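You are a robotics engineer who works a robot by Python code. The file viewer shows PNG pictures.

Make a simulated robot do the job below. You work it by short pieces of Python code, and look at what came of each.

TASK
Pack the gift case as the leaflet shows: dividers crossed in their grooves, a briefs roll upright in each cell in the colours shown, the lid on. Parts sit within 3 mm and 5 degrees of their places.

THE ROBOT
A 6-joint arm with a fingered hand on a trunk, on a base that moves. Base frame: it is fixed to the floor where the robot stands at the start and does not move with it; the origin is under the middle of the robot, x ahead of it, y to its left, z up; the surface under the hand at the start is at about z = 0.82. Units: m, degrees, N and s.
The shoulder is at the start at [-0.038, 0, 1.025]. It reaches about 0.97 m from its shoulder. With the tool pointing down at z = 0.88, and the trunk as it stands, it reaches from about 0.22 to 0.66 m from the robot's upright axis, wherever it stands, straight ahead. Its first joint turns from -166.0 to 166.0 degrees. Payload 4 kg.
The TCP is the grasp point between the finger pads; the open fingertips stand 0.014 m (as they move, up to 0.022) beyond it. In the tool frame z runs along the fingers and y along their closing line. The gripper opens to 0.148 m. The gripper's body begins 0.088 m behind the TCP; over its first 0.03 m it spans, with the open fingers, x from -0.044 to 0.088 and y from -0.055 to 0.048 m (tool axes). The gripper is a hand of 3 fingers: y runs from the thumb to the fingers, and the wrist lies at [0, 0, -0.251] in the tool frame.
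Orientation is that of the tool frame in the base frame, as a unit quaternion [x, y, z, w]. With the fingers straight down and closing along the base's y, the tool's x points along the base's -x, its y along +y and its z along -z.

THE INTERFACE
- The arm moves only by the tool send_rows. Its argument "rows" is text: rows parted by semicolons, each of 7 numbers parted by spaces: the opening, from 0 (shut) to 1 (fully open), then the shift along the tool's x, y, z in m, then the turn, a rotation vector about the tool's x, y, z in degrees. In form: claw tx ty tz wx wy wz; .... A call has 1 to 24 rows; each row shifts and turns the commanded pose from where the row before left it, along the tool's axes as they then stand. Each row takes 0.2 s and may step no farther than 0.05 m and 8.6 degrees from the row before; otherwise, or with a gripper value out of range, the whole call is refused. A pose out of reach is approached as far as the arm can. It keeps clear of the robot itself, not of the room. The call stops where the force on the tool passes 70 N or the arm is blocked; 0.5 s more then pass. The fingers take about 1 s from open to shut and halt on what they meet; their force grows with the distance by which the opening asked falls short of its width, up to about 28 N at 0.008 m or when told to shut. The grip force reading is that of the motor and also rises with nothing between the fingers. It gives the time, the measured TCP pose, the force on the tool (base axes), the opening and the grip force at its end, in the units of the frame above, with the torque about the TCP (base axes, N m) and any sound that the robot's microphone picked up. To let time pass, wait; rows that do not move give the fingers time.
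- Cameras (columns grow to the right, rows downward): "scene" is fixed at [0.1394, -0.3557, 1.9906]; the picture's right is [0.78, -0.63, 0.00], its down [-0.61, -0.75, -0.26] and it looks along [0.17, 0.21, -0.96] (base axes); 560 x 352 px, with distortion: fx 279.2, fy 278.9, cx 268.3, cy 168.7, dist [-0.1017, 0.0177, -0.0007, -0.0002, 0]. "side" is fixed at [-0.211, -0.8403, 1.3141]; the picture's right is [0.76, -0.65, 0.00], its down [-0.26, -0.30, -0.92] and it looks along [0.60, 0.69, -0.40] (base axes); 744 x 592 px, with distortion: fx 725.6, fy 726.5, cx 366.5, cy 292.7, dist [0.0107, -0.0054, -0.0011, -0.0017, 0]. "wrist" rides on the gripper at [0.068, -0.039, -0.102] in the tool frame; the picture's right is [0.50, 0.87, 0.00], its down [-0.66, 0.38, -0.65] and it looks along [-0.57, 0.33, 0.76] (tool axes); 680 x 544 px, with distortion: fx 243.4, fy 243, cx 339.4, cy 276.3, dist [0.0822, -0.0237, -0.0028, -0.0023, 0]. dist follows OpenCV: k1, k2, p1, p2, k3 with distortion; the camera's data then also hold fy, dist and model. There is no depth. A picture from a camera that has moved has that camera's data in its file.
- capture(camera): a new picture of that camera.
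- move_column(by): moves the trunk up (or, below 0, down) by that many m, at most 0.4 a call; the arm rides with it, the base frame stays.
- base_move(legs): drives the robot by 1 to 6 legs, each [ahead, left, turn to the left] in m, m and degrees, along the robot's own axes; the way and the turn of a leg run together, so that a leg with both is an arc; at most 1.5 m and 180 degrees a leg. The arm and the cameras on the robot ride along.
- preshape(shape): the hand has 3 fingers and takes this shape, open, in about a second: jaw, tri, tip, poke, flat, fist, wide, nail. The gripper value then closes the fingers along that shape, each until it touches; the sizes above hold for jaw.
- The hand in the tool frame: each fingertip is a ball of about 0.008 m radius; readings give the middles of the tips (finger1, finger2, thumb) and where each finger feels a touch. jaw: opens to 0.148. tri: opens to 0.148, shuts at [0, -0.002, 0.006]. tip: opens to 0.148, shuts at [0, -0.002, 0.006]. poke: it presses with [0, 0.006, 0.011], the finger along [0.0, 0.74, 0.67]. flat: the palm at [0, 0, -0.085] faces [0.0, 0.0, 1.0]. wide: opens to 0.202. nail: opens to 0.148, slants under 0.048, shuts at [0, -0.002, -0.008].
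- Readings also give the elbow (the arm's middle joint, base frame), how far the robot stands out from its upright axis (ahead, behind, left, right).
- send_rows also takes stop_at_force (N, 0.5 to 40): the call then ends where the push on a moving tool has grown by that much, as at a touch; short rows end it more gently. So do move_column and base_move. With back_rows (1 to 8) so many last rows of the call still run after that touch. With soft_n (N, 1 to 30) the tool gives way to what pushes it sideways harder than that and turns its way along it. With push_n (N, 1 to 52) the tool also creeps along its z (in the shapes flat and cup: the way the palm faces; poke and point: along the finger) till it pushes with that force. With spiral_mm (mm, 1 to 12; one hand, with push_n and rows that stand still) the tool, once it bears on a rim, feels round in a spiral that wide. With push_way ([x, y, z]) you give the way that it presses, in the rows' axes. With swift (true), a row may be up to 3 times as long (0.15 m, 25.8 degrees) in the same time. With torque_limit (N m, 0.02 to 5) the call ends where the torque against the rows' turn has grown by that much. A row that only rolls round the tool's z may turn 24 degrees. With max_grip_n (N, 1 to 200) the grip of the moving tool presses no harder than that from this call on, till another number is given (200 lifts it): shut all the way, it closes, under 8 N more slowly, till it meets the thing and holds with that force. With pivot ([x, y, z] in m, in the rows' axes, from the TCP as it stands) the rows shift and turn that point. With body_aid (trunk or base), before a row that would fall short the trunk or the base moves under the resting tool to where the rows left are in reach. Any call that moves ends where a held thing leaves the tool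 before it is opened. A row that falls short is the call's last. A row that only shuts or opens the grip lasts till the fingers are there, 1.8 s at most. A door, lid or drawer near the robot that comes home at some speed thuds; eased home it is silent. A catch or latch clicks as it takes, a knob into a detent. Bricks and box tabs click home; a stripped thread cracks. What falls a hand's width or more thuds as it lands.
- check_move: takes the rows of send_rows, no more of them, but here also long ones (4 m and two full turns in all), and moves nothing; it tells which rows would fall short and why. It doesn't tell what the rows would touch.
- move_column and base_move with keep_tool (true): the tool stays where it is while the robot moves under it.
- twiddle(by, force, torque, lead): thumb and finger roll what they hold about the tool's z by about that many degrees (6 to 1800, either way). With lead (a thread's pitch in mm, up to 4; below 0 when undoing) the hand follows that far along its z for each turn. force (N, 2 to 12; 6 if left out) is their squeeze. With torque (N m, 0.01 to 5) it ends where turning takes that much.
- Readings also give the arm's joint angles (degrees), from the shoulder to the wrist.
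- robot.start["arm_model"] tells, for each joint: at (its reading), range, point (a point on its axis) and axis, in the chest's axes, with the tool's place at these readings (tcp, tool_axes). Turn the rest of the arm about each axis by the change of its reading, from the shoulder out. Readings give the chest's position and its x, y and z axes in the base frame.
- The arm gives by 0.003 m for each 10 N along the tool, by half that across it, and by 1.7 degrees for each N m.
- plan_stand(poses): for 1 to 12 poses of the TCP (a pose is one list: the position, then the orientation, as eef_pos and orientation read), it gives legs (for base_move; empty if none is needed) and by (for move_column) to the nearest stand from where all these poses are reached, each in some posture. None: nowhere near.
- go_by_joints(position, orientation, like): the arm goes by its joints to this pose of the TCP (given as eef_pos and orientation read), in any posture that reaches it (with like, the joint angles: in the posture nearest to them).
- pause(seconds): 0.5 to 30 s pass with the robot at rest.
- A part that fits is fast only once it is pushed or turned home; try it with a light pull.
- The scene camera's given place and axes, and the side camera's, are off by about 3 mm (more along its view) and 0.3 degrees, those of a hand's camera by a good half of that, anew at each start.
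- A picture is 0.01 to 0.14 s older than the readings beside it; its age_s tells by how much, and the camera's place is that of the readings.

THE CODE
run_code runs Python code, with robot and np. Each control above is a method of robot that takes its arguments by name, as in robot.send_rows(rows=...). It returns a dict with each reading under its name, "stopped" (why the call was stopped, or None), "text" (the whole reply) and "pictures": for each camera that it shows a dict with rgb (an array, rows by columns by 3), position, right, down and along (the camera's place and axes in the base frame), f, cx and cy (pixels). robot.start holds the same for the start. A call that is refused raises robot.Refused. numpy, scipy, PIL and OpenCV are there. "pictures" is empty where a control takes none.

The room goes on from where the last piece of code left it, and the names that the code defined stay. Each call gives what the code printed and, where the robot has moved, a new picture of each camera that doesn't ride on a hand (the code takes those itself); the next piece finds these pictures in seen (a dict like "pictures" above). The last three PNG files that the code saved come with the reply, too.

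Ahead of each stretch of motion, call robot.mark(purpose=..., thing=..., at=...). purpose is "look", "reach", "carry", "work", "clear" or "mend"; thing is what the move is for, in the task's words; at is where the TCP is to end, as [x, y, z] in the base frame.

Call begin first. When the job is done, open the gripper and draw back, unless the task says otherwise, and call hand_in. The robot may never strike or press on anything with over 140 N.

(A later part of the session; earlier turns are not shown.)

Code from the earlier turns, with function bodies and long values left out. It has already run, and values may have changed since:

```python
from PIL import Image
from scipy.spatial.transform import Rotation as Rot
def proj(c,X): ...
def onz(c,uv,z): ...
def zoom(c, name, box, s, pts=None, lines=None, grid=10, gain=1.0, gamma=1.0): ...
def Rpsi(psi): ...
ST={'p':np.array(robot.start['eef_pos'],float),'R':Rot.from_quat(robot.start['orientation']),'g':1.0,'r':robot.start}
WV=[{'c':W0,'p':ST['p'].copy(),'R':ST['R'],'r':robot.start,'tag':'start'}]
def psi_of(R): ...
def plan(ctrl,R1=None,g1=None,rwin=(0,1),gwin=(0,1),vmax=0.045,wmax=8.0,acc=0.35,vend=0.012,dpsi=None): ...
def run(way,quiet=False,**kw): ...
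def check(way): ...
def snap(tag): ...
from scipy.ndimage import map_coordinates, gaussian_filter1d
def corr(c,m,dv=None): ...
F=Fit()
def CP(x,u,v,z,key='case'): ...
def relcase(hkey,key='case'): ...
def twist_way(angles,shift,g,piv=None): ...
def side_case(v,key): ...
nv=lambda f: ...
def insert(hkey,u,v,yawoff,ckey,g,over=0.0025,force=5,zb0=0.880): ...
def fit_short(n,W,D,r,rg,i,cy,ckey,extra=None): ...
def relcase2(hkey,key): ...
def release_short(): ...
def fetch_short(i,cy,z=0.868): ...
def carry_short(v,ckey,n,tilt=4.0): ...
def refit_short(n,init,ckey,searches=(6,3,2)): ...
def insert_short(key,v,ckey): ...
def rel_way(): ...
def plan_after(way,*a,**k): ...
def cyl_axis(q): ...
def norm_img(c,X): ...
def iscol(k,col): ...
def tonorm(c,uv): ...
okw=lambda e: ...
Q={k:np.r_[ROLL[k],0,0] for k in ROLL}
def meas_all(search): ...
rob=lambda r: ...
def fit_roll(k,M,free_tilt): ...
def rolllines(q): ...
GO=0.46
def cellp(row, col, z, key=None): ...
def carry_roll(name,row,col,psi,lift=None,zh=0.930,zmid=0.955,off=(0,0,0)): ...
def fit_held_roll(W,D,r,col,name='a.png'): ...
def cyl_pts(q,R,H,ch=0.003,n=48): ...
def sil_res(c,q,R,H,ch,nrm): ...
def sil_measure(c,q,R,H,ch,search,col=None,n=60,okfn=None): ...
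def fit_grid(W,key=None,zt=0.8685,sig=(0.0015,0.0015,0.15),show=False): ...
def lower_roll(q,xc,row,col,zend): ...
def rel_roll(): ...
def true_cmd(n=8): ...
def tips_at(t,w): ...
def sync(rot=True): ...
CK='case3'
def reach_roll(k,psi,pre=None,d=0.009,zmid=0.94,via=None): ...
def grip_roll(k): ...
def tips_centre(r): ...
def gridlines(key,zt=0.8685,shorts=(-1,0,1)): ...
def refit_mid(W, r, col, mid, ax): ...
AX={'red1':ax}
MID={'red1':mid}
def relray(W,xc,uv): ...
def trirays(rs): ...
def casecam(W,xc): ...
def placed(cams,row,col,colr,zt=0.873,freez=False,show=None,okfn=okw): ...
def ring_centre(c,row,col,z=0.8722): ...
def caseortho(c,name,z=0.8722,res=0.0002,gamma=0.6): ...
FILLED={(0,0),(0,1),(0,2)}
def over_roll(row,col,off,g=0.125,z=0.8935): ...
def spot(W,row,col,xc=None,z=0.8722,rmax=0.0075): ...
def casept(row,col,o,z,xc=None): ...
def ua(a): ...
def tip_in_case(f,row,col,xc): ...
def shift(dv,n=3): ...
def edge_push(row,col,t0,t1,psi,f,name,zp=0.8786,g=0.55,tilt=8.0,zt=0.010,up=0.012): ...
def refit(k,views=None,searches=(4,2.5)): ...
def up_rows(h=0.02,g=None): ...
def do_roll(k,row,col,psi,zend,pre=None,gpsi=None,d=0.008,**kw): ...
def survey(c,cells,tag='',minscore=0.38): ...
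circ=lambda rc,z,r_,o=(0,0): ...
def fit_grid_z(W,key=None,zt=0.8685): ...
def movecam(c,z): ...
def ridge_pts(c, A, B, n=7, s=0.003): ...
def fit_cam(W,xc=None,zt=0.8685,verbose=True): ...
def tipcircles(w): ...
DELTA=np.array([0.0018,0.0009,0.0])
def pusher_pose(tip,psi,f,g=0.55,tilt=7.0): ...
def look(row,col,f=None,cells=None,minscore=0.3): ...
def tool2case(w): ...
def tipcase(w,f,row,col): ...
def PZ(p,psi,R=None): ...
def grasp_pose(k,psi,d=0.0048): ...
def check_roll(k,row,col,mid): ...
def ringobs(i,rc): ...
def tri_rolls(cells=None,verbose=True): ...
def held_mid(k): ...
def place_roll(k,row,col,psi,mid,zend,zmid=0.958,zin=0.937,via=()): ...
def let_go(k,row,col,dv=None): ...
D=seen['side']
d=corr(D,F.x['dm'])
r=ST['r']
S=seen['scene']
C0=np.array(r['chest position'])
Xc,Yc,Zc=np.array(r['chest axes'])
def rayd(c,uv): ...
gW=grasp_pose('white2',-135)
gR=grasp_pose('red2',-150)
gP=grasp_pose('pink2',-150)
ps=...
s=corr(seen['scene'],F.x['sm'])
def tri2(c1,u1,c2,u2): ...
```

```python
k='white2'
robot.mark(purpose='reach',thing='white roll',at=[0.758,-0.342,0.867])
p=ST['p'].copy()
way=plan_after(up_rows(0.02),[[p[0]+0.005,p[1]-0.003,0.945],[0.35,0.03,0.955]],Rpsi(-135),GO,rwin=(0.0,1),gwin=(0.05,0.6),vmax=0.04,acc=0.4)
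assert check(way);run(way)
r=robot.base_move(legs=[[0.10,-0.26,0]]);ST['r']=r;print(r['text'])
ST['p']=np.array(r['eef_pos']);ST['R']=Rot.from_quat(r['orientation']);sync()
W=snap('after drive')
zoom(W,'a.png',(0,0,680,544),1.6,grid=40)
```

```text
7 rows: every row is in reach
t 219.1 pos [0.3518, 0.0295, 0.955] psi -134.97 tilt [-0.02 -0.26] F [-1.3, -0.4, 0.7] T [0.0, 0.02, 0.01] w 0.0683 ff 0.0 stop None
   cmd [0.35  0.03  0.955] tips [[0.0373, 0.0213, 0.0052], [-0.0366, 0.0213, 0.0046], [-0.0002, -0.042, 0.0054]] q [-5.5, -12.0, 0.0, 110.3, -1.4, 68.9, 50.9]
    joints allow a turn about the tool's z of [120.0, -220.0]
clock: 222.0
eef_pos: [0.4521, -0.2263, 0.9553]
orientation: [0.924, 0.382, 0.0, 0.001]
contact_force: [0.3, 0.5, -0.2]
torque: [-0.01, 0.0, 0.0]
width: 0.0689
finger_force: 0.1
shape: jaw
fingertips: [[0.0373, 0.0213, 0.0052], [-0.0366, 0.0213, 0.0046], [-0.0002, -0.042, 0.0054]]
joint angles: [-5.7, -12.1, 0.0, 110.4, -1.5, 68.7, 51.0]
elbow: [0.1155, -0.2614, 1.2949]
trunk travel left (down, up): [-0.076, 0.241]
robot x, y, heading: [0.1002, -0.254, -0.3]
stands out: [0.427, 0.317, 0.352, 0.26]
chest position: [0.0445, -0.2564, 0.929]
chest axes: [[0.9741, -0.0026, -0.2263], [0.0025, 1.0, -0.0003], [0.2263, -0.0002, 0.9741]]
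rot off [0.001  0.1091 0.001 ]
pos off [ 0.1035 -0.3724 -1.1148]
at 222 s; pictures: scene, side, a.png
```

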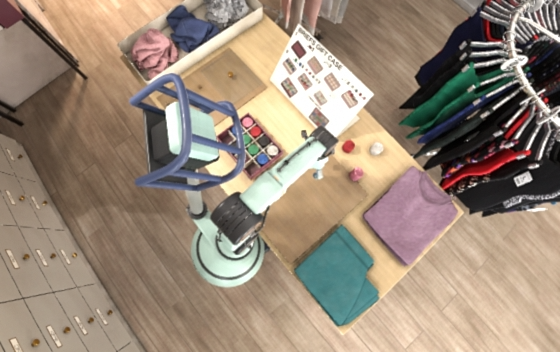

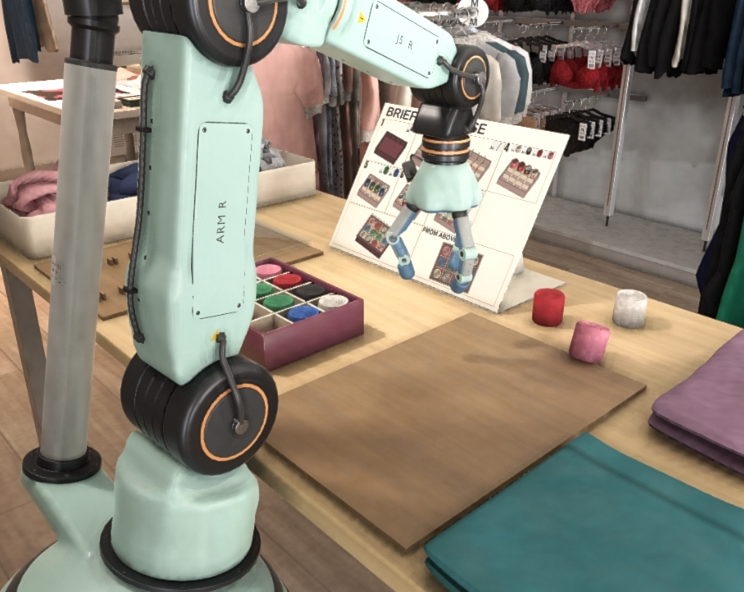

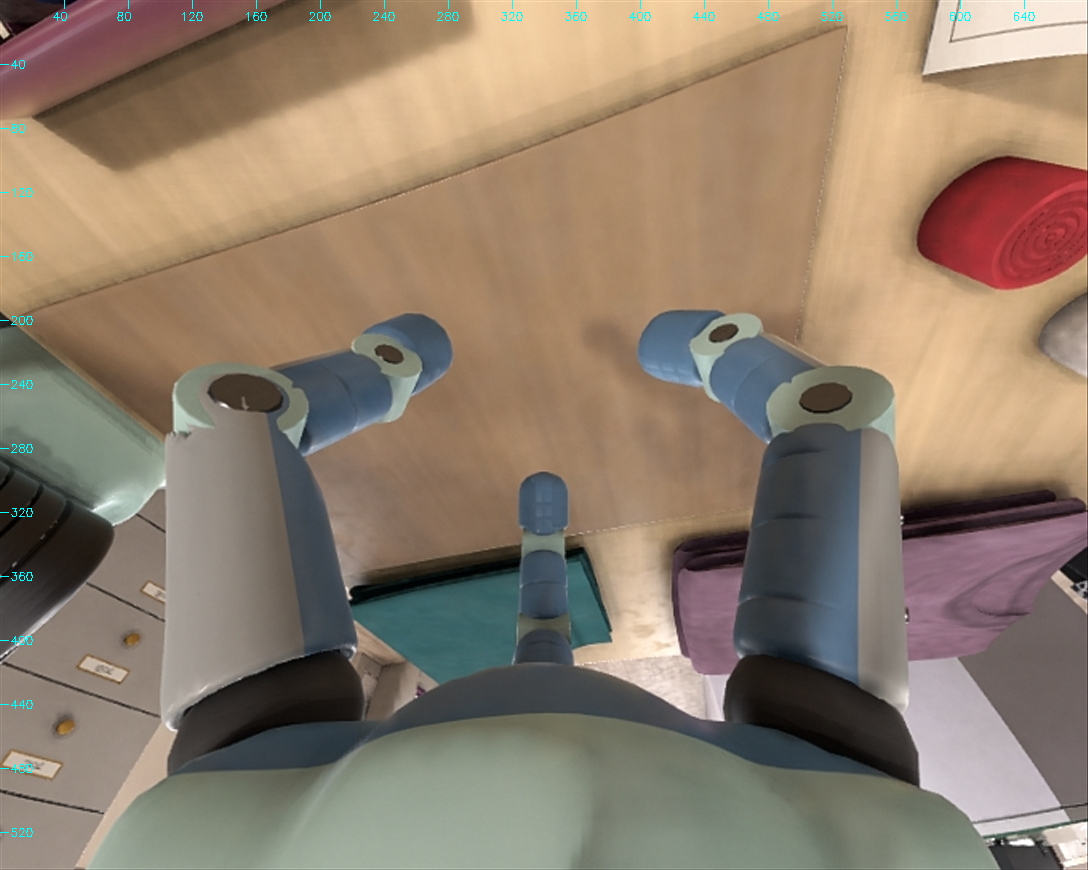

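```python
c=corr(W,F.x['wm'])
cb=[[CP(F.x,a*0.0894,-0.1178,z,CK) for a in(-1,1)] for z in(0.8185,0.8746)]
a_=zoom(c,None,(540,60,680,240),4,grid=20,lines=rolllines(Q['red2'])+rolllines(Q['white2']));b_=zoom(c,None,(0,0,240,180),4,grid=20,lines=cb)
Image.fromarray(np.hstack([b_,a_])).save('a.png')
def tilted(R,az,deg):
    # fingers point outward (toward azimuth az) by deg
    u=np.array([np.cos(np.radians(az)),np.sin(np.radians(az)),0]);return Rot.from_rotvec(np.cross(u,[0,0,1])*np.radians(deg))*R
for tl in(4,5,6):
    R=tilted(Rpsi(-157),-7,tl);d_=0.0035+0.0313*np.sin(np.radians(tl))
    gp=Q['white2'][:3]-[0,0,d_]-R.apply(DELTA+[0,0,0.0055]);p=ST['p']
    way=plan([[gp[0]-0.05,gp[1]+0.006,0.925],gp+[-0.004,0,0.035],gp],R,GO,rwin=(0,0.7),vmax=0.045,acc=0.3)
    print(tl,gp,R.apply([0,0,1]),end=' ');check(way)
    print([np.round(w[0],3).tolist() for w in way])
R2=Rpsi(-15);tg=cellp(2,0,0.892)
way=plan([[0.4,-0.1,0.96],cellp(2,0,0.96),tg],R2,GO,rwin=(0,0.85),vmax=0.045,acc=0.3);check(way)
```

```text
4 [ 0.7562 -0.3418  0.8663] [ 0.0692 -0.0085 -0.9976] 12 rows: every row is in reach
[[0.463, -0.231, 0.953], [0.485, -0.241, 0.95], [0.518, -0.255, 0.946], [0.557, -0.271, 0.942], [0.596, -0.288, 0.937], [0.635, -0.304, 0.931], [0.674, -0.32, 0.925], [0.709, -0.333, 0.919], [0.736, -0.34, 0.908], [0.75, -0.341, 0.89], [0.755, -0.342, 0.875], [0.756, -0.342, 0.866]]
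5 [ 0.7562 -0.3418  0.8657] [ 0.0865 -0.0106 -0.9962] 12 rows: every row is in reach
[[0.463, -0.231, 0.953], [0.485, -0.241, 0.95], [0.518, -0.255, 0.946], [0.557, -0.272, 0.942], [0.596, -0.288, 0.937], [0.636, -0.304, 0.931], [0.675, -0.32, 0.925], [0.709, -0.333, 0.919], [0.737, -0.34, 0.908], [0.75, -0.341, 0.89], [0.755, -0.342, 0.874], [0.756, -0.342, 0.866]]
6 [ 0.7561 -0.3418  0.8651] [ 0.1037 -0.0127 -0.9945] 12 rows: every row is in reach
[[0.463, -0.231, 0.953], [0.485, -0.241, 0.95], [0.519, -0.255, 0.946], [0.557, -0.272, 0.942], [0.597, -0.288, 0.936], [0.636, -0.304, 0.931], [0.675, -0.32, 0.925], [0.709, -0.333, 0.918], [0.737, -0.34, 0.908], [0.75, -0.341, 0.889], [0.755, -0.342, 0.874], [0.756, -0.342, 0.865]]
20 rows: every row is in reach
at 222 s; pictures: scene, side, a.png
```

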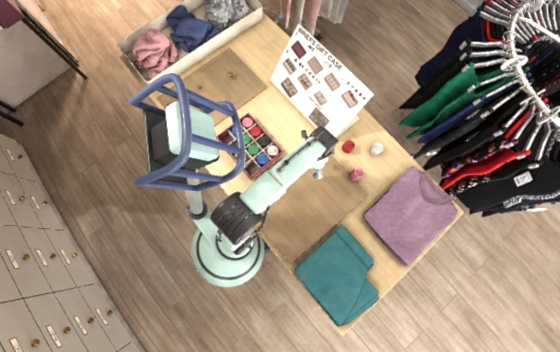

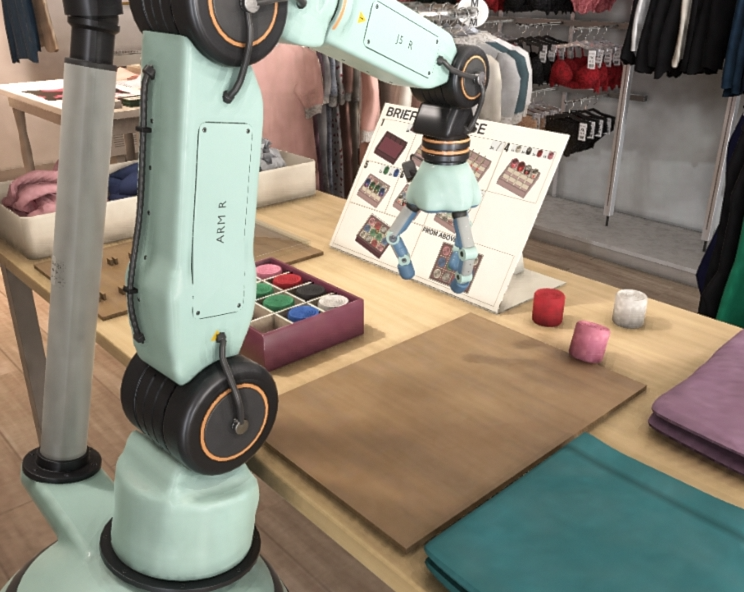

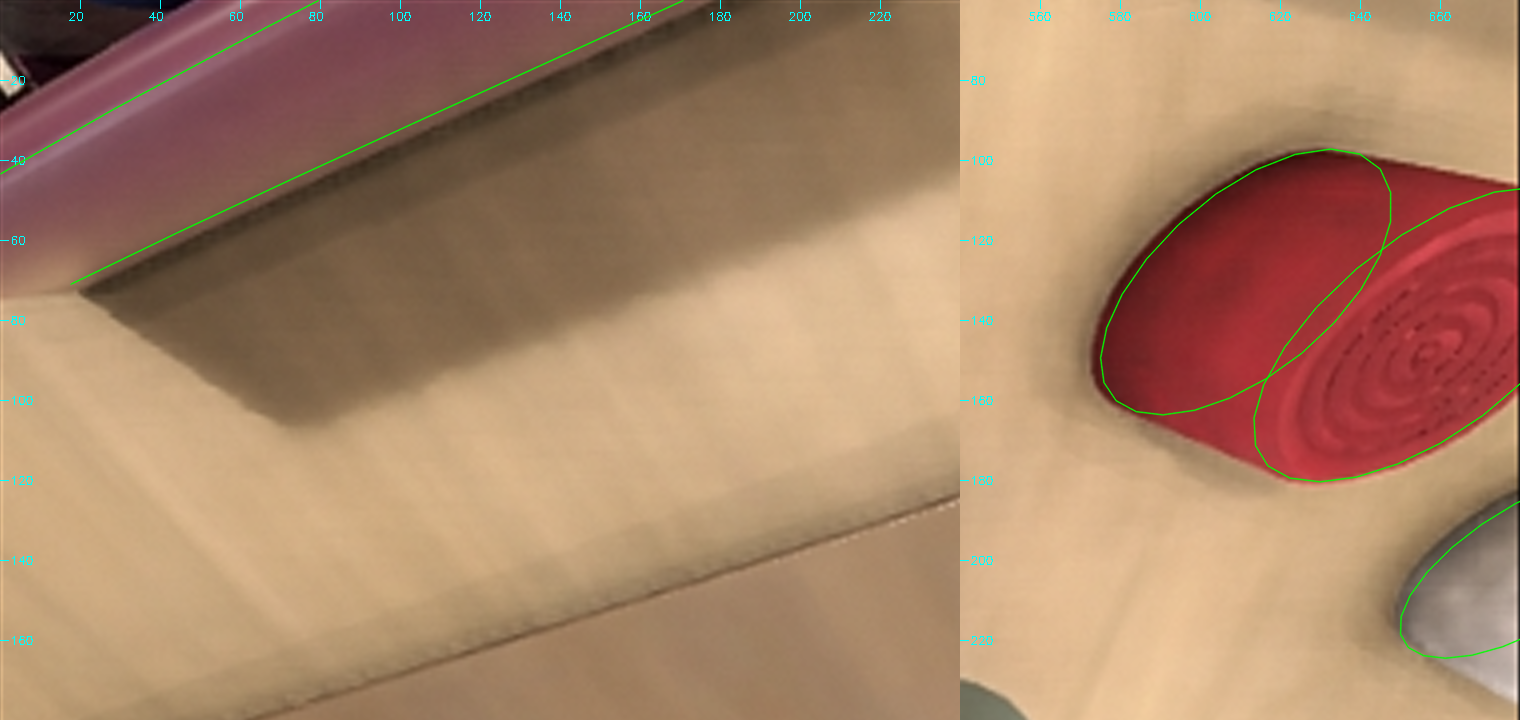

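```python
for tl in(0,1,2,3):
    R=tilted(Rpsi(-157),-7,tl);d_=0.0035+0.0313*np.sin(np.radians(tl))
    gp=Q['white2'][:3]-[0,0,d_]-R.apply(DELTA+[0,0,0.0055]);p=ST['p']
    way=plan([[gp[0]-0.05,gp[1]+0.006,0.925],gp+[-0.004,0,0.035],gp],R,GO,rwin=(0,0.7),vmax=0.045,acc=0.3)
    print(tl,gp,R.apply([0,0,1]),end=' ');check(way)
```

```text
0 [ 0.7566 -0.3418  0.8686] [ 0.  0. -1.] 12 rows: every row is in reach
1 [ 0.7565 -0.3418  0.8681] [ 0.0173 -0.0021 -0.9998] 12 rows: every row is in reach
2 [ 0.7564 -0.3418  0.8675] [ 0.0346 -0.0043 -0.9994] 12 rows: every row is in reach
3 [ 0.7563 -0.3418  0.8669] [ 0.0519 -0.0064 -0.9986] 12 rows: every row is in reach
at 222 s; pictures: scene, side
```

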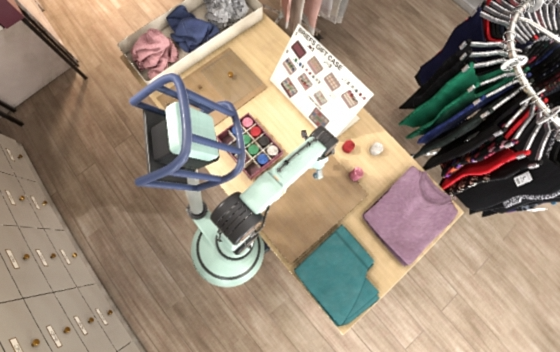

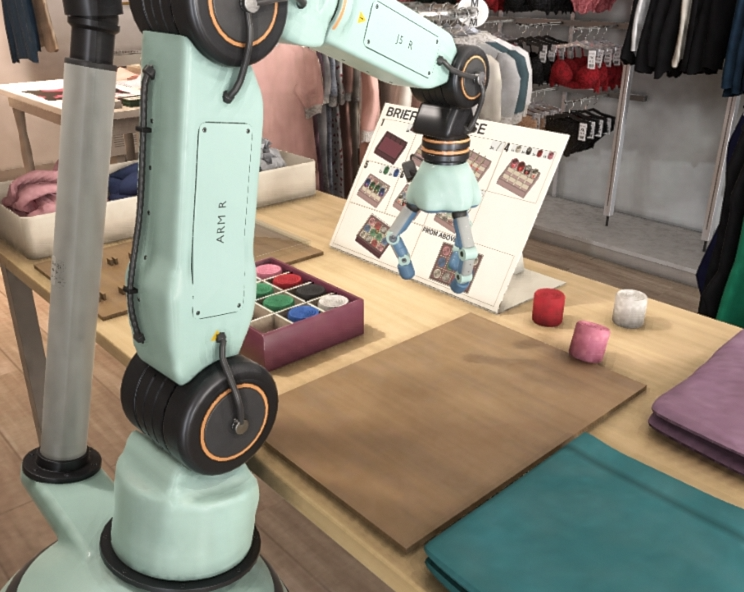

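```python
tl=2;R=tilted(Rpsi(-157),-7,tl);d_=0.0042+0.0313*np.sin(np.radians(tl))
gp=Q['white2'][:3]-[0,0,d_]-R.apply(DELTA+[0,0,0.0055])
way=plan([[gp[0]-0.05,gp[1]+0.006,0.925],gp+[-0.004,0,0.035],gp],R,GO,rwin=(0,0.7),vmax=0.04,acc=0.22,vend=0.008)
assert check(way)
robot.mark(purpose='reach',thing='white roll',at=list(gp))
r=run(way)
W=snap('at '+k);c=corr(W,F.x['wm'])
zoom(c,'a.png',(200,120,480,380),3.5,grid=20,gamma=0.9,lines=rolllines(Q[k]))
zoom(robot.capture(camera='side')['pictures']['side'],'b.png',(560,220,700,360),6,grid=20)
```

```text
14 rows: every row is in reach
t 225.2 pos [0.7571, -0.3433, 0.8677] psi -156.81 tilt [ 1.8  -0.22] F [0.3, 0.7, 0.3] T [0.04, -0.01, -0.01] w 0.0689 ff 0.0 stop None
   cmd [ 0.7564 -0.3418  0.8668] tips [[0.0373, 0.0213, 0.0052], [-0.0366, 0.0213, 0.0046], [-0.0002, -0.042, 0.0054]] q [7.8, 43.7, 0.0, 35.9, 1.7, 85.6, 59.1]
    joints allow a turn about the tool's z of [110.0, -230.0]
at 225 s; pictures: scene, side, a.png, b.png
```

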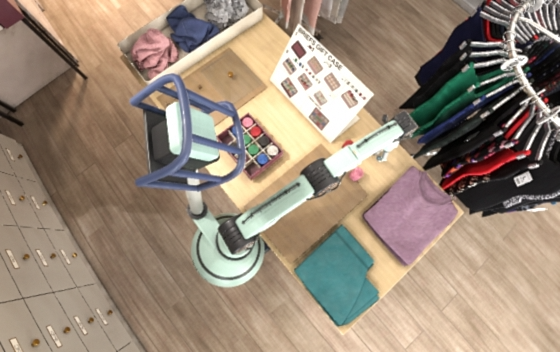

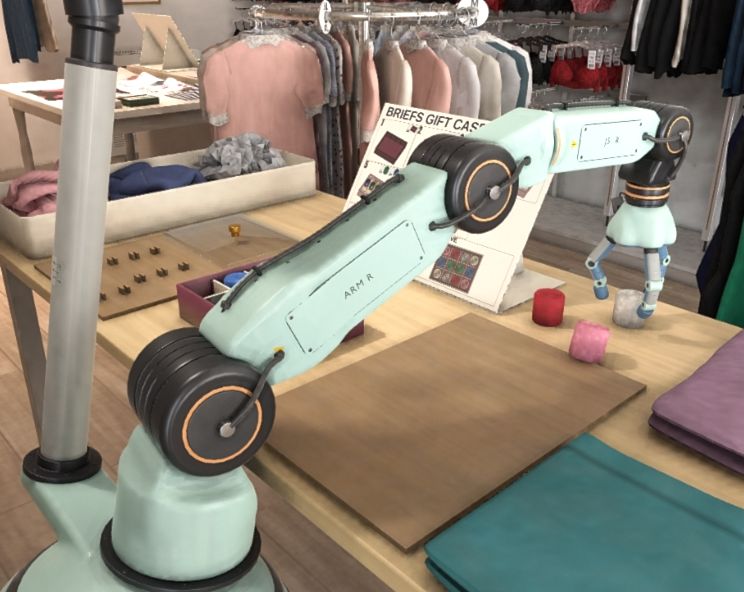

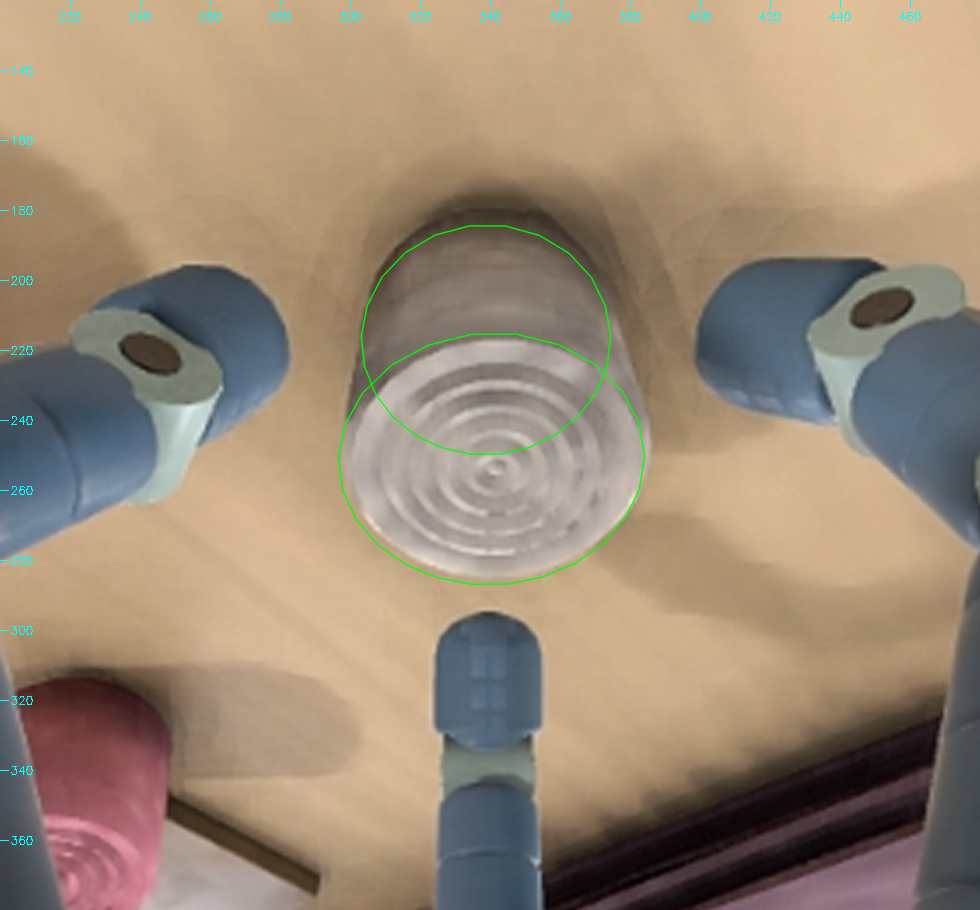

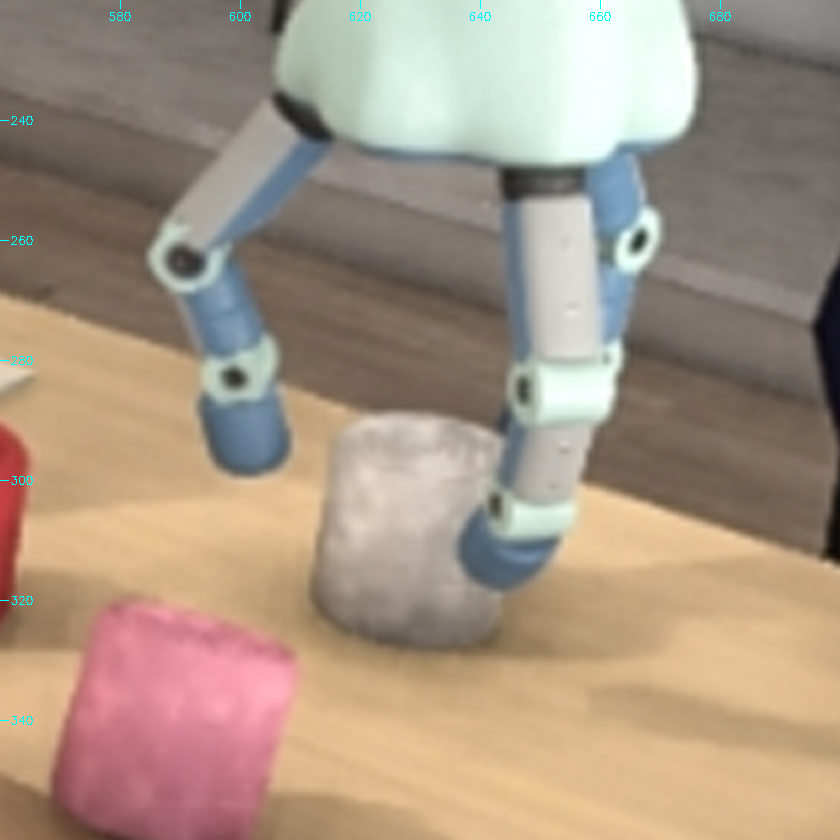

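```python
def ring_px(W,c0,rmax=0.016,span=0.008,z=None,cam=None):
    # ring centre on the plane through c0 (normal n), in base coordinates
    c=cam or corr(W,F.x['wm']);img=np.asarray(W['rgb']).astype(np.float32).mean(2)
    rr=np.arange(0.001,rmax,0.0003);tt=np.linspace(0,2*np.pi,72,endpoint=False)
    n=np.array([0,0,1.]) if z is None else z;e1=np.cross([0,1,0],n);e1/=np.linalg.norm(e1);e2=np.cross(n,e1)
    def score(o):
        X=c0+(o[0]+rr[:,None]*np.cos(tt))[...,None]*e1+(o[1]+rr[:,None]*np.sin(tt))[...,None]*e2;uv=proj(c,X)
        I=np.log(map_coordinates(img,[uv[...,1],uv[...,0]],order=1)+8);I=I-gaussian_filter1d(I,5,axis=0)
        I=np.clip(I,-0.08,0.08);return (I.mean(1)**2).sum()/(I**2).mean(1).sum()
    g=np.arange(-span,span+1e-5,0.0005);S=np.array([[score((a,b)) for b in g] for a in g]);i,j=np.unravel_index(S.argmax(),S.shape)
    g2=np.arange(-0.0005,0.00051,0.0001);S2=np.array([[score((g[i]+a,g[j]+b)) for b in g2] for a in g2]);k,l=np.unravel_index(S2.argmax(),S2.shape)
    X=c0+(g[i]+g2[k])*e1+(g[j]+g2[l])*e2;return X,S2.max(),proj(c,X)
for z in(0.8645,0.866,0.8675): print(ring_px(W,np.r_[Q[k][:2],z]))
q=fit_held_roll(W,robot.capture(camera='side')['pictures']['side'],ST['r'],'white',name=None)
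w0=WV[46];print('green2 ref',ring_px(w0['c'],Q['green2'][:3]),Q['green2'])
```

```text
(array([ 0.7597, -0.3409,  0.8645]), np.float32(0.59761864), array([341.1307, 255.6394]))
(array([ 0.7603, -0.34  ,  0.866 ]), np.float32(0.5893544), array([341.1129, 255.6235]))
(array([ 0.7609, -0.3391,  0.8675]), np.float32(0.589495), array([341.0945, 255.6071]))
held roll [ 0.7595 -0.3416  0.8649 -1.7477 -1.7519] in tool [ 0.0028 -0.0006  0.0029] [(45, 0.44), (48, 0.3)]
green2 ref (array([ 0.1941, -0.3265,  0.8739]), np.float32(0.6419207), array([340.9612, 262.2089])) [ 0.1923 -0.3275  0.8739 -0.0381  0.0558]
at 225 s; pictures: none, as the robot has not moved
```

```python
p=ST['p']+[0.0007,0.0016,-0.0022];R=ST['R']
run([(ST['p']*0.3+p*0.7,R,GO),(p,R,GO)])
MID[k],AX[k]=grip_roll(k);print('tips centre+delta',(tips_centre(ST['r'])[:2]+DELTA[:2])*1000)
```

```text
t 225.9 pos [0.7571, -0.3406, 0.8655] psi -156.81 tilt [ 1.8  -0.22] F [-0.3, -0.4, 0.1] T [-0.04, 0.03, 0.0] w 0.0689 ff 0.1 stop None
   cmd [ 0.7571 -0.3402  0.8646] tips [[0.0373, 0.0213, 0.0052], [-0.0366, 0.0213, 0.0046], [-0.0002, -0.042, 0.0054]] q [7.6, 43.8, 0.0, 36.1, 1.6, 85.3, 59.3]
    joints allow a turn about the tool's z of [110.0, -230.0]
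t 227.5 pos [0.7571, -0.3406, 0.8652] psi -156.81 tilt [ 1.8  -0.22] F [0.0, 1.0, 0.2] T [0.01, 0.03, 0.02] w 0.0421 ff 8.3 stop None
   cmd [ 0.7571 -0.3402  0.8646] tips [[0.0251, 0.0149, 0.0051], [-0.0238, 0.0135, 0.006], [0.0002, -0.0292, 0.0067]] q [7.6, 43.8, 0.0, 36.1, 1.6, 85.3, 59.3]
    mean force [-0.01, 0.29, 0.13]
    touch [[0.0212, 0.0106, 0.006], [-0.0182, 0.0118, 0.0061], [0.0015, -0.0227, 0.0063]]
    joints allow a turn about the tool's z of [110.0, -230.0]
held roll [ 0.7573 -0.345   0.8661 -2.5833 -5.0138] in tool [-0.0015  0.0041 -0.0009] [(37, 0.54), (32, 0.52)]
mid in tool [-0.0003  0.0022  0.0233] lean in tool [-2.7731  4.4879]
tips centre+delta [2.8741 0.286 ]
at 228 s; pictures: scene, side, g.png
```

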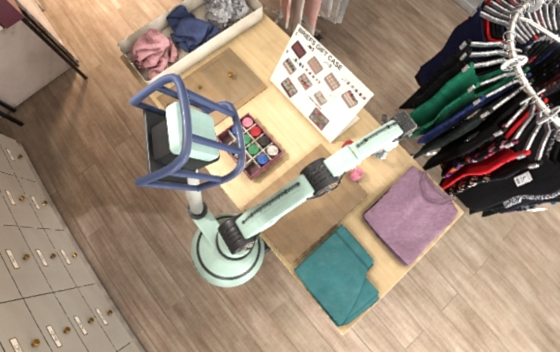

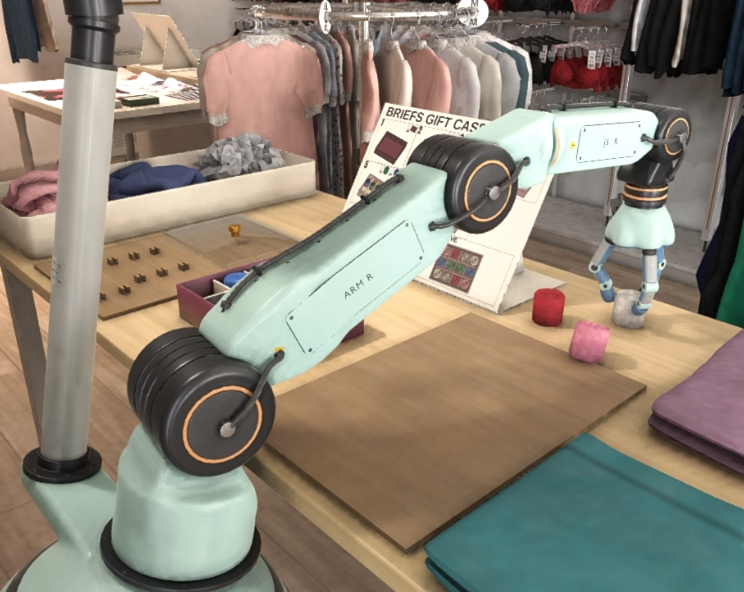

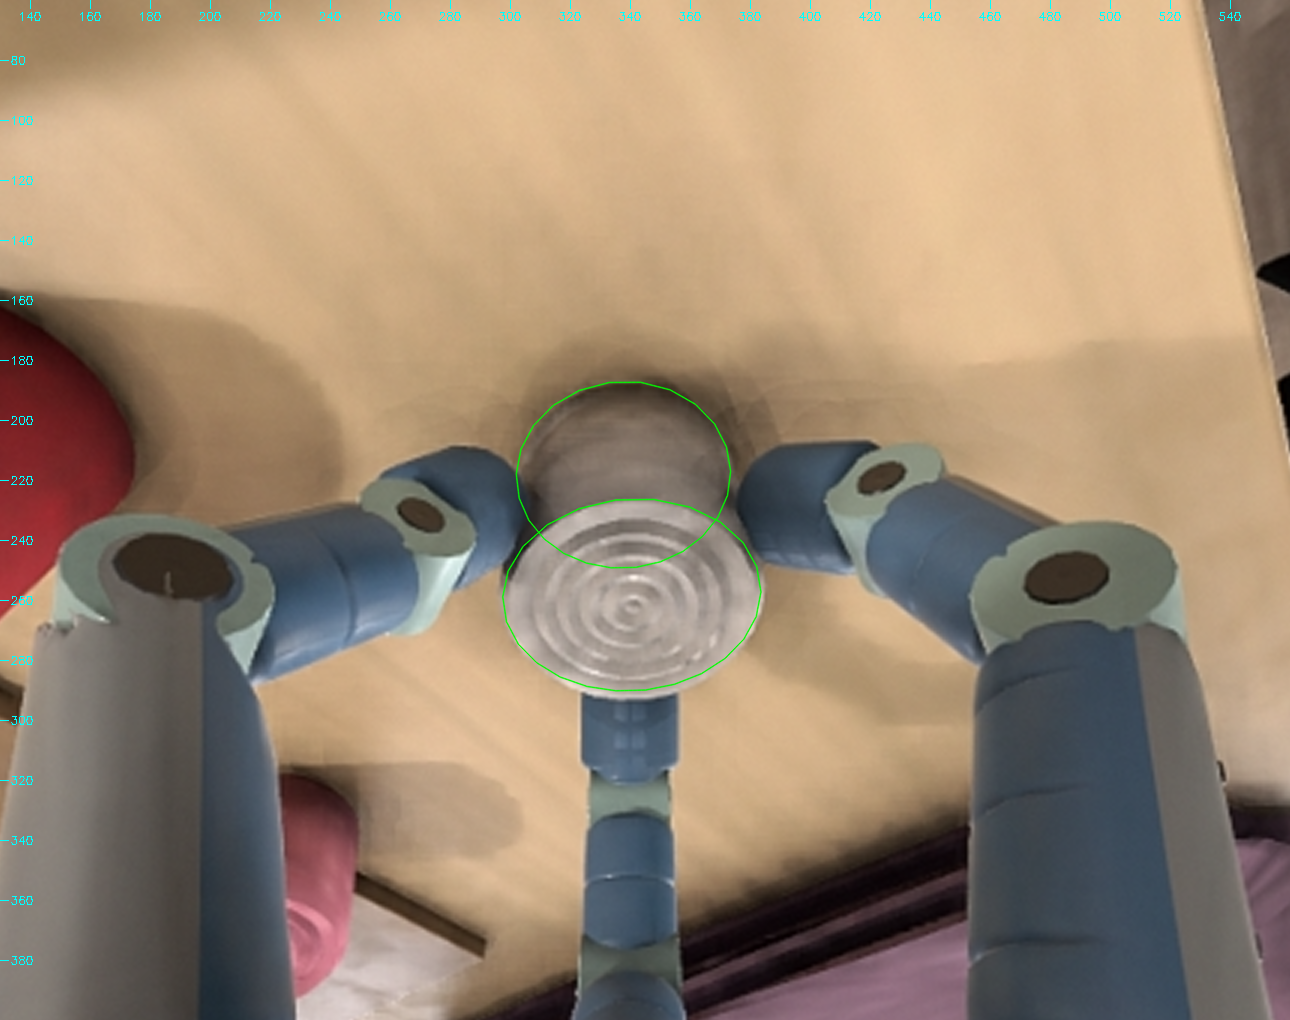

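```python
mid=np.array([0.0022,0.0006,0.006]);Rg=ST['R'];AXk=Rg.inv().apply([0,0,1.])
dps=(-15+F.x[CK][2])-psi_of(Rg);R=Rot.from_euler('z',dps,degrees=True)*Rg
o=R.apply(mid);tg=cellp(2,0,0.94)-[o[0],o[1],0];p=ST['p'].copy()
way=plan([p+[-0.003,0,0.035],[0.715,-0.335,0.955],[0.52,-0.27,0.958],[tg[0],tg[1],0.968],tg],R,0.0,rwin=(0.12,0.9),vmax=0.046,acc=0.28,vend=0.015,dpsi=dps)
print(len(way),[np.round(w[0],3).tolist() for w in way]);assert len(way)<=24 and check(way)
robot.mark(purpose='carry',thing='white roll',at=[tg[0],tg[1],0.891])
r=run(way)
W=snap('over '+k);WV[-1]['cc']=c=fit_cam(W);T=tool2case(WV[-1]);print('roll - cell',(T(mid)-[-0.0567,0.08505,0])*1000)
survey(c,sorted(FILLED),'over',0.33);caseortho(c,'a.png',res=0.00025)
g_=[w for w in WV if w['tag']=='grip '+k][-1]['c']
Image.fromarray(np.hstack([zoom(g_,None,(280,170,400,310),4,grid=20,gamma=0.7),zoom(W,None,(280,170,400,310),4,grid=20,gamma=0.7)])).save('g.png')
```

```text
25 [[0.755, -0.34, 0.877], [0.748, -0.339, 0.902], [0.728, -0.336, 0.934], [0.687, -0.325, 0.95], [0.65, -0.313, 0.955], [0.617, -0.302, 0.957], [0.588, -0.289, 0.957], [0.563, -0.273, 0.958], [0.54, -0.256, 0.958], [0.52, -0.237, 0.959], [0.501, -0.218, 0.959], [0.483, -0.198, 0.96], [0.466, -0.177, 0.96], [0.449, -0.156, 0.961], [0.433, -0.134, 0.962], [0.417, -0.111, 0.962], [0.401, -0.087, 0.963], [0.384, -0.061, 0.964], [0.366, -0.033, 0.964], [0.345, -0.002, 0.963], [0.324, 0.03, 0.962], [0.306, 0.058, 0.959], [0.292, 0.08, 0.955], [0.283, 0.094, 0.948], [0.279, 0.099, 0.94]]
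Traceback (most recent call last):
  File "code116", line 5, in <module>
    print(len(way),[np.round(w[0],3).tolist() for w in way]);assert len(way)<=24 and check(way)
                                                                    ^^^^^^^^^^^^^^^^^^^^^^^^^^^
AssertionError
at 228 s; pictures: none, as the robot has not moved
```

```python
way=plan([p+[-0.003,0,0.035],[0.715,-0.335,0.955],[0.52,-0.27,0.958],[tg[0],tg[1],0.968],tg],R,0.0,rwin=(0.08,0.93),vmax=0.046,wmax=8.3,acc=0.28,vend=0.015,dpsi=dps)
assert len(way)<=24 and check(way)
robot.mark(purpose='carry',thing='white roll',at=[tg[0],tg[1],0.891])
r=run(way)
W=snap('over '+k);WV[-1]['cc']=c=fit_cam(W);T=tool2case(WV[-1]);print('roll - cell',(T(mid)-[-0.0567,0.08505,0])*1000)
survey(c,sorted(FILLED),'over',0.33);caseortho(c,'a.png',res=0.00025)
g_=[w for w in WV if w['tag']=='grip '+k][-1]['c']
Image.fromarray(np.hstack([zoom(g_,None,(280,170,400,310),4,grid=20,gamma=0.7),zoom(W,None,(280,170,400,310),4,grid=20,gamma=0.7)])).save('g.png')
```

```text
24 rows: every row is in reach
t 232.7 pos [0.2805, 0.0996, 0.9396] psi -14.69 tilt [-1.47  1.11] F [-0.4, 0.0, 0.3] T [-0.02, 0.02, 0.03] w 0.0419 ff 7.6 stop None
   cmd [0.2794 0.0988 0.94  ] tips [[0.0251, 0.0149, 0.0051], [-0.0238, 0.0135, 0.006], [0.0002, -0.0292, 0.0067]] q [-67.4, -0.1, 0.0, 107.0, -11.1, 67.8, -4.6]
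    touch [[0.0212, 0.0118, 0.0057], [-0.0187, 0.0117, 0.0058], [0.0011, -0.0233, 0.0061]]
    joints allow a turn about the tool's z of [170.0, -160.0]
cam fit [ 1.76 -0.48  0.2  -0.14  0.13  0.14] segs 13 res 0.16
roll - cell [  2.8919   0.5368 933.655 ]
over (0, 1) [-1.   2.7] |2.9| score 0.46 slope [ 1.06 -0.18]
over (0, 3) [-0.   0.9] |0.9| score 0.36 slope [ 1.07 -0.86]
over (1, 2) [-5.   2.2] |5.5| score 0.38 slope [ 0.71 -0.52]
over (1, 3) [0.6 0.7] |0.9| score 0.34 slope [ 0.74 -0.86]
at 233 s; pictures: scene, side, a.png, g.png
```

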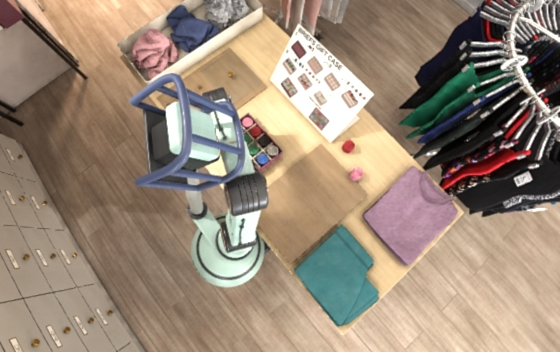

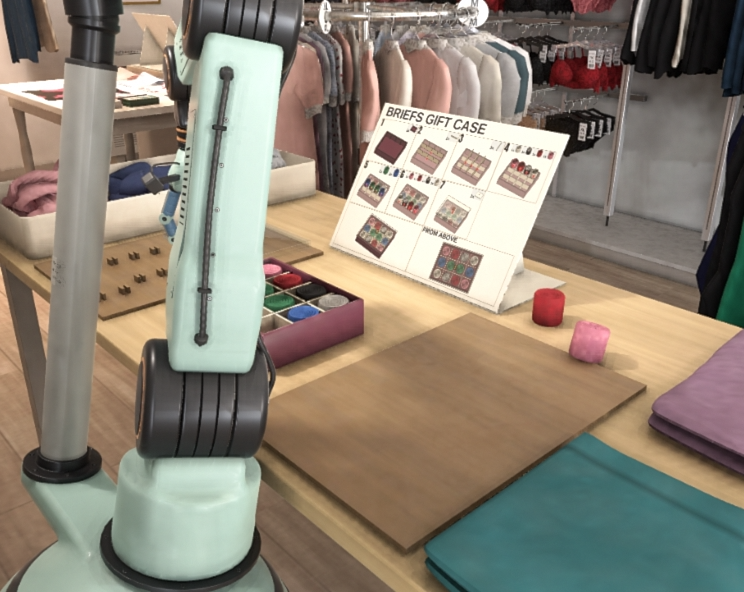

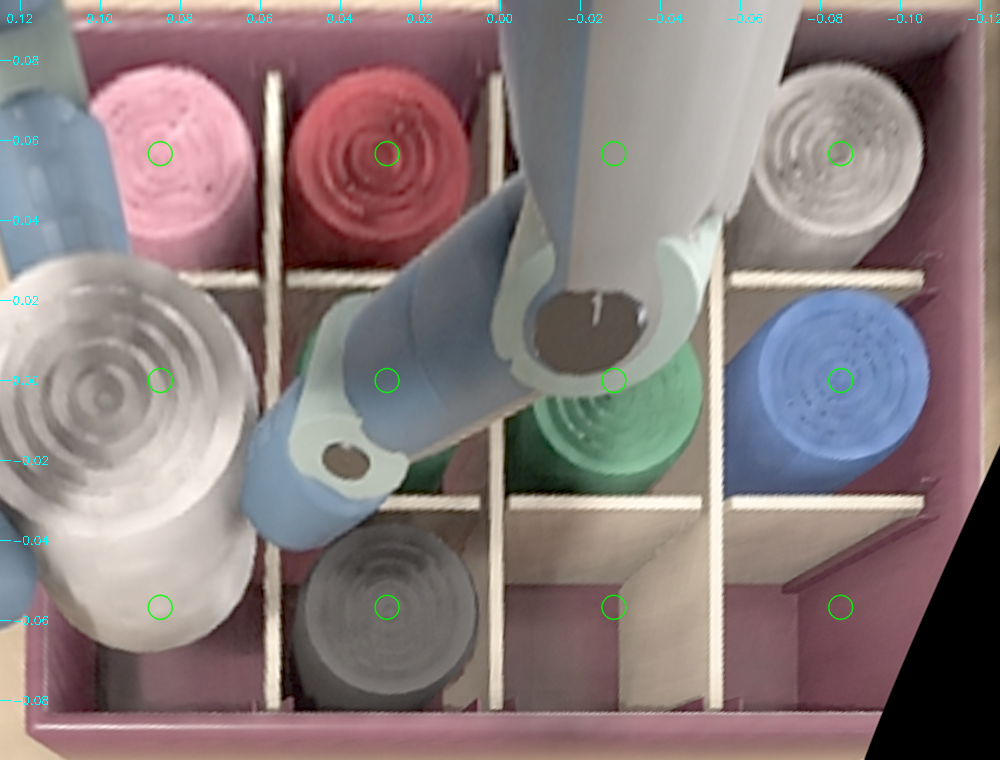

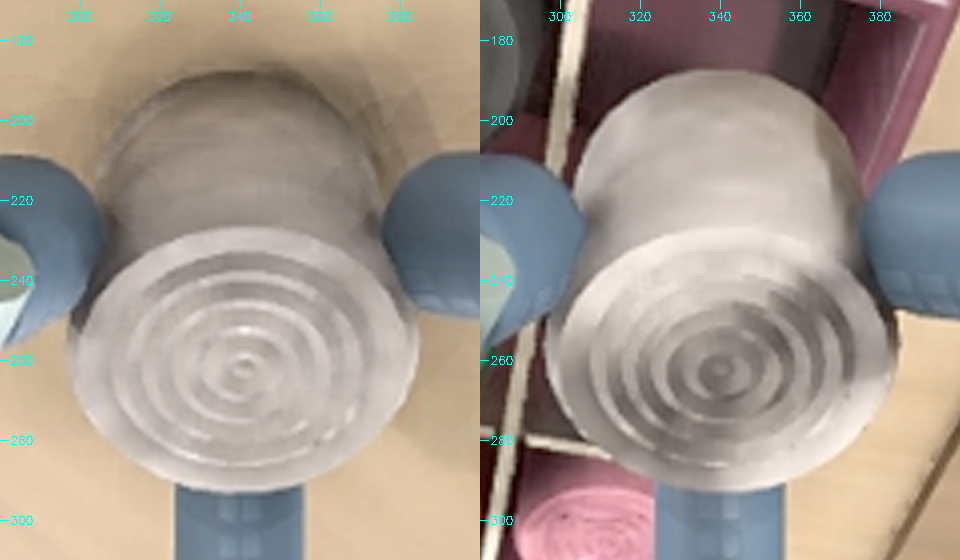

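```python
p=ST['p'].copy();R=ST['R'];t=p+[-0.0022,-0.0005,0];zend=0.8910
way=[(np.r_[p[:2]+(t-p)[:2]*min(1,s*5),p[2]+(zend-p[2])*s],R,0.0) for s in(0.07,0.2,0.42,0.66,0.85,0.96,1.0)]
assert check(way);r=run(way)
e=check_roll(k,2,0,np.array([0.0022,0.0006,0.0238])+np.r_[-AXk[:2]*0.018,0]);print(e*1000)
```

```text
7 rows: every row is in reach
t 234.3 pos [0.2766, 0.0986, 0.8921] psi -14.69 tilt [-1.54  1.47] F [-0.6, 0.5, -0.2] T [0.0, 0.03, 0.02] w 0.0419 ff 8.1 stop None
   cmd [0.2772 0.0983 0.891 ] tips [[0.0251, 0.0149, 0.0051], [-0.0238, 0.0135, 0.006], [0.0002, -0.0292, 0.0067]] q [-66.1, 2.2, 0.0, 112.8, -11.7, 59.6, -4.1]
    touch [[0.0214, 0.0109, 0.006], [-0.0181, 0.0109, 0.0062], [0.0011, -0.0229, 0.0059]]
    joints allow a turn about the tool's z of [170.0, -160.0]
cam fit [ 1.04  0.21  1.31 -0.08  0.07 -0.06] segs 11 res 0.14
roll - cell: by mid [ -1.7253   0.0439 869.5627] by tips [ -2.4035  -0.0706 887.391 ] by rings [-1.3 -3.2] score 0.53 top z 0.8950
down (1, 0) [ 1.5 -0.4] |1.6| score 0.38 slope [1.07 0.19]
down (1, 1) [-0.1 -0.6] |0.6| score 0.45 slope [ 1.06 -0.27]
down (2, 1) [-0.7 -1.5] |1.7| score 0.43 slope [ 0.59 -0.28]
[-1.8096 -1.0756]
at 234 s; pictures: scene, side, g.png, a.png
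```

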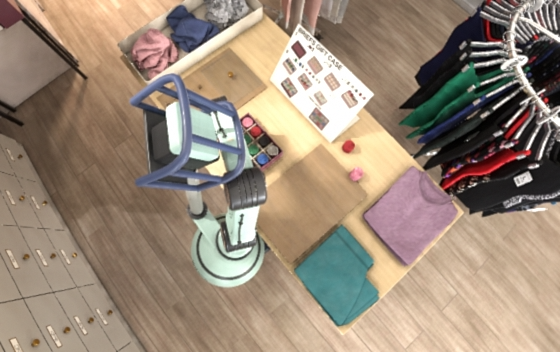

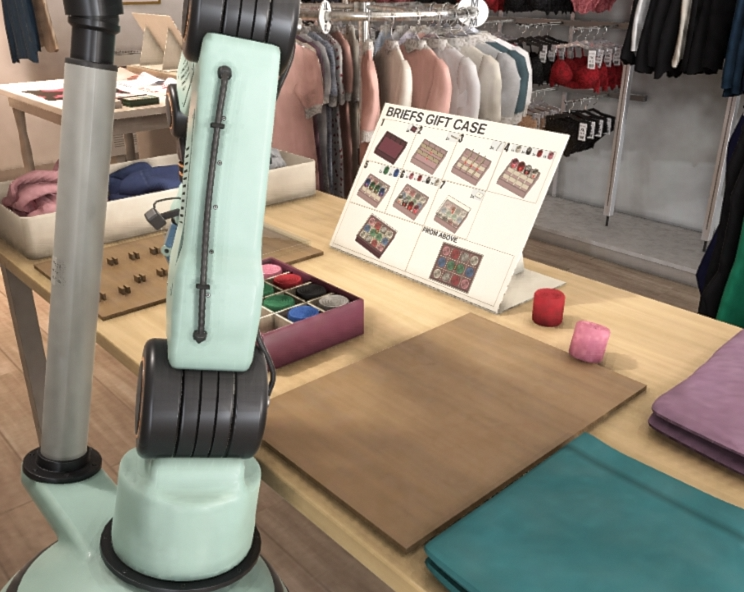

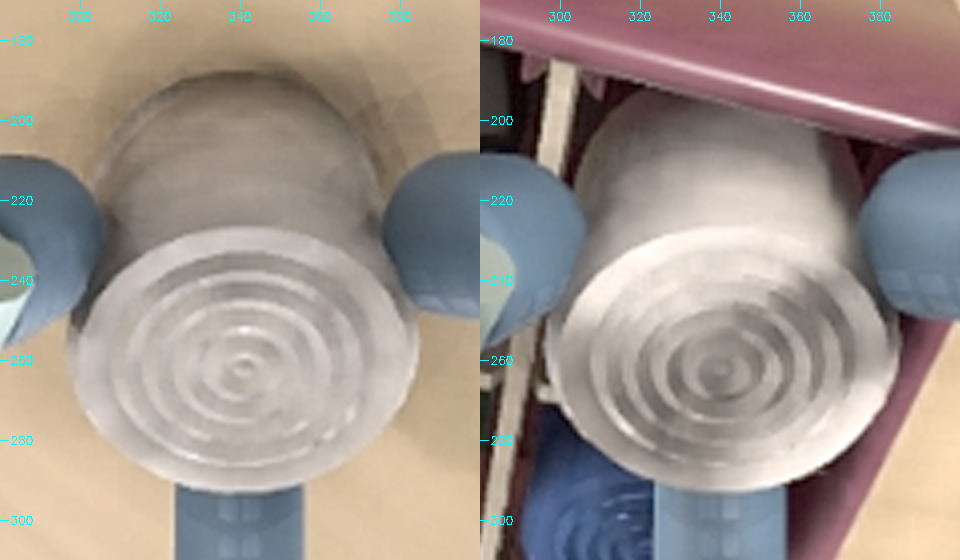

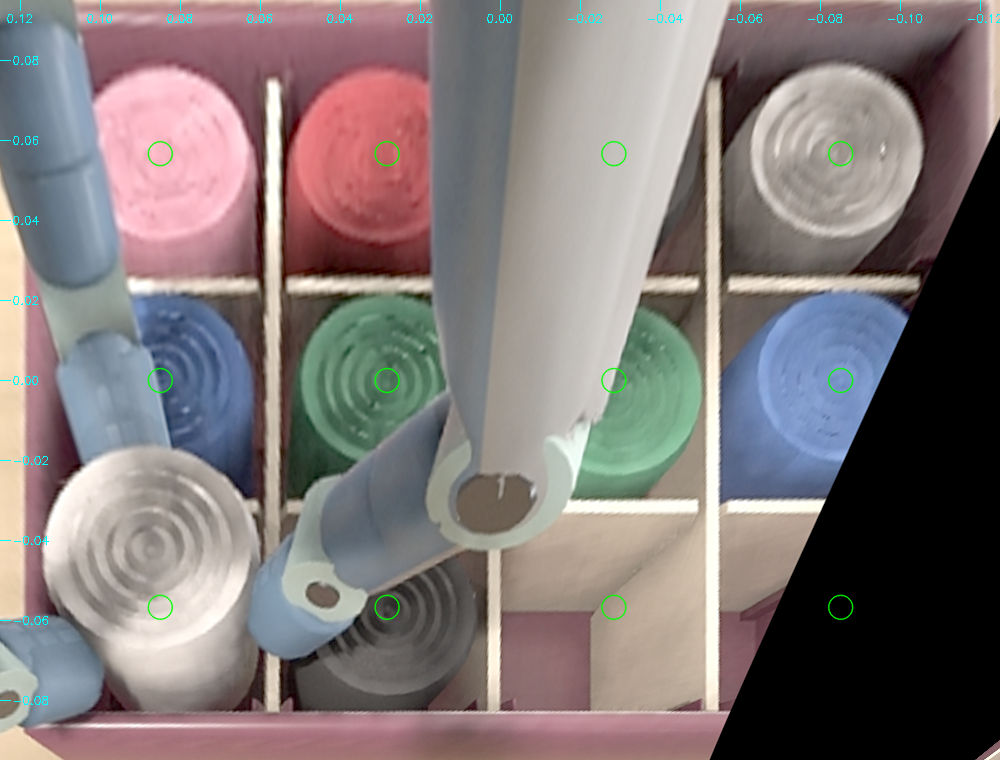

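```python
Pm=[];Am=[]
for w in WV[20:]:
    cw=corr(w['c'],F.x['wm']);Pm.append(w['R'].inv().apply(cw['position']-w['p']));Am.append([w['R'].inv().apply(cw[k_]) for k_ in('right','down','along')])
Pm=np.array(Pm);Am=np.array(Am);print(np.round((Pm[-14:]-np.median(Pm,0))*1000,1));PM=np.median(Pm,0);AM=Rot.from_matrix(np.median(Am,0)).as_matrix();print(PM,AM)
def tool2case(w):
    cc=w['cc'];B=np.array([cc[k] for k in('right','down','along')])
    return lambda t:cc['position']+B.T@AM@(np.asarray(t)-PM)
T=tool2case(WV[-1]);cell=np.array([-0.0567,0.08505,0])
print((T([0.0022,0.0006,0.006])-cell)*1000,(T([0.00287,0.00029,0.006])-cell)*1000)
for i,rc in((48,(1,1)),(53,(1,2)),(57,(1,3)),([j for j,w in enumerate(WV) if w['tag']=='down black2'][0],(2,1)),(len(WV)-1,(2,0))):
    w=WV[i];T=tool2case(w);cell=np.array([(1-rc[0])*0.0567,(1.5-rc[1])*0.0567,0]);tc=np.r_[tips_centre(w['r'])[:2]+DELTA[:2],0.006]
    zt=T([0,0,0.0])[2];print(rc,np.round((T(tc)-cell)*1000,1),'rings',np.round(ring_centre(w['cc'],*rc,z=zt)[0]*1000,1))
```

```text
[[ 1.3 -1.1  1.6]
 [ 0.9  2.2 -0.2]
 [-0.5 -0.6 -0.1]
 [ 0.2 -0.4  0.3]
 [-0.7  0.   0.3]
 [-0.1  1.4 -0. ]
 [ 0.9 -0.6  0.9]
 [ 0.8 -0.4  1.1]
 [-0.6  0.1 -0.3]
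 [-0.1 -0.1  0.5]
 [ 0.4 -1.   0.3]
 [ 0.5  1.3 -1.1]
 [ 0.2 -1.2 -1. ]
 [-1.6 -0.7  1.7]]
[ 0.0687 -0.0389 -0.1007] [[ 0.5     0.866   0.0014]
 [-0.6525  0.3778 -0.657 ]
 [-0.5695  0.3275  0.7539]]
[ -0.4159  -1.2967 885.4888] [ -1.1438  -1.4183 885.5064]
(1, 1) [  1.9   0.6 879.1] rings [1.  0.1]
(1, 2) [  0.5   1.1 880. ] rings [-0.  -0.6]
(1, 3) [  2.1  -0.5 880.6] rings [ 0.7 -1.1]
(2, 1) [  1.3  -0.4 883.3] rings [1.3 0.2]
(2, 0) [ -1.1  -1.4 885.5] rings [ 1.3 -2.4]
at 234 s; pictures: none, as the robot has not moved
```

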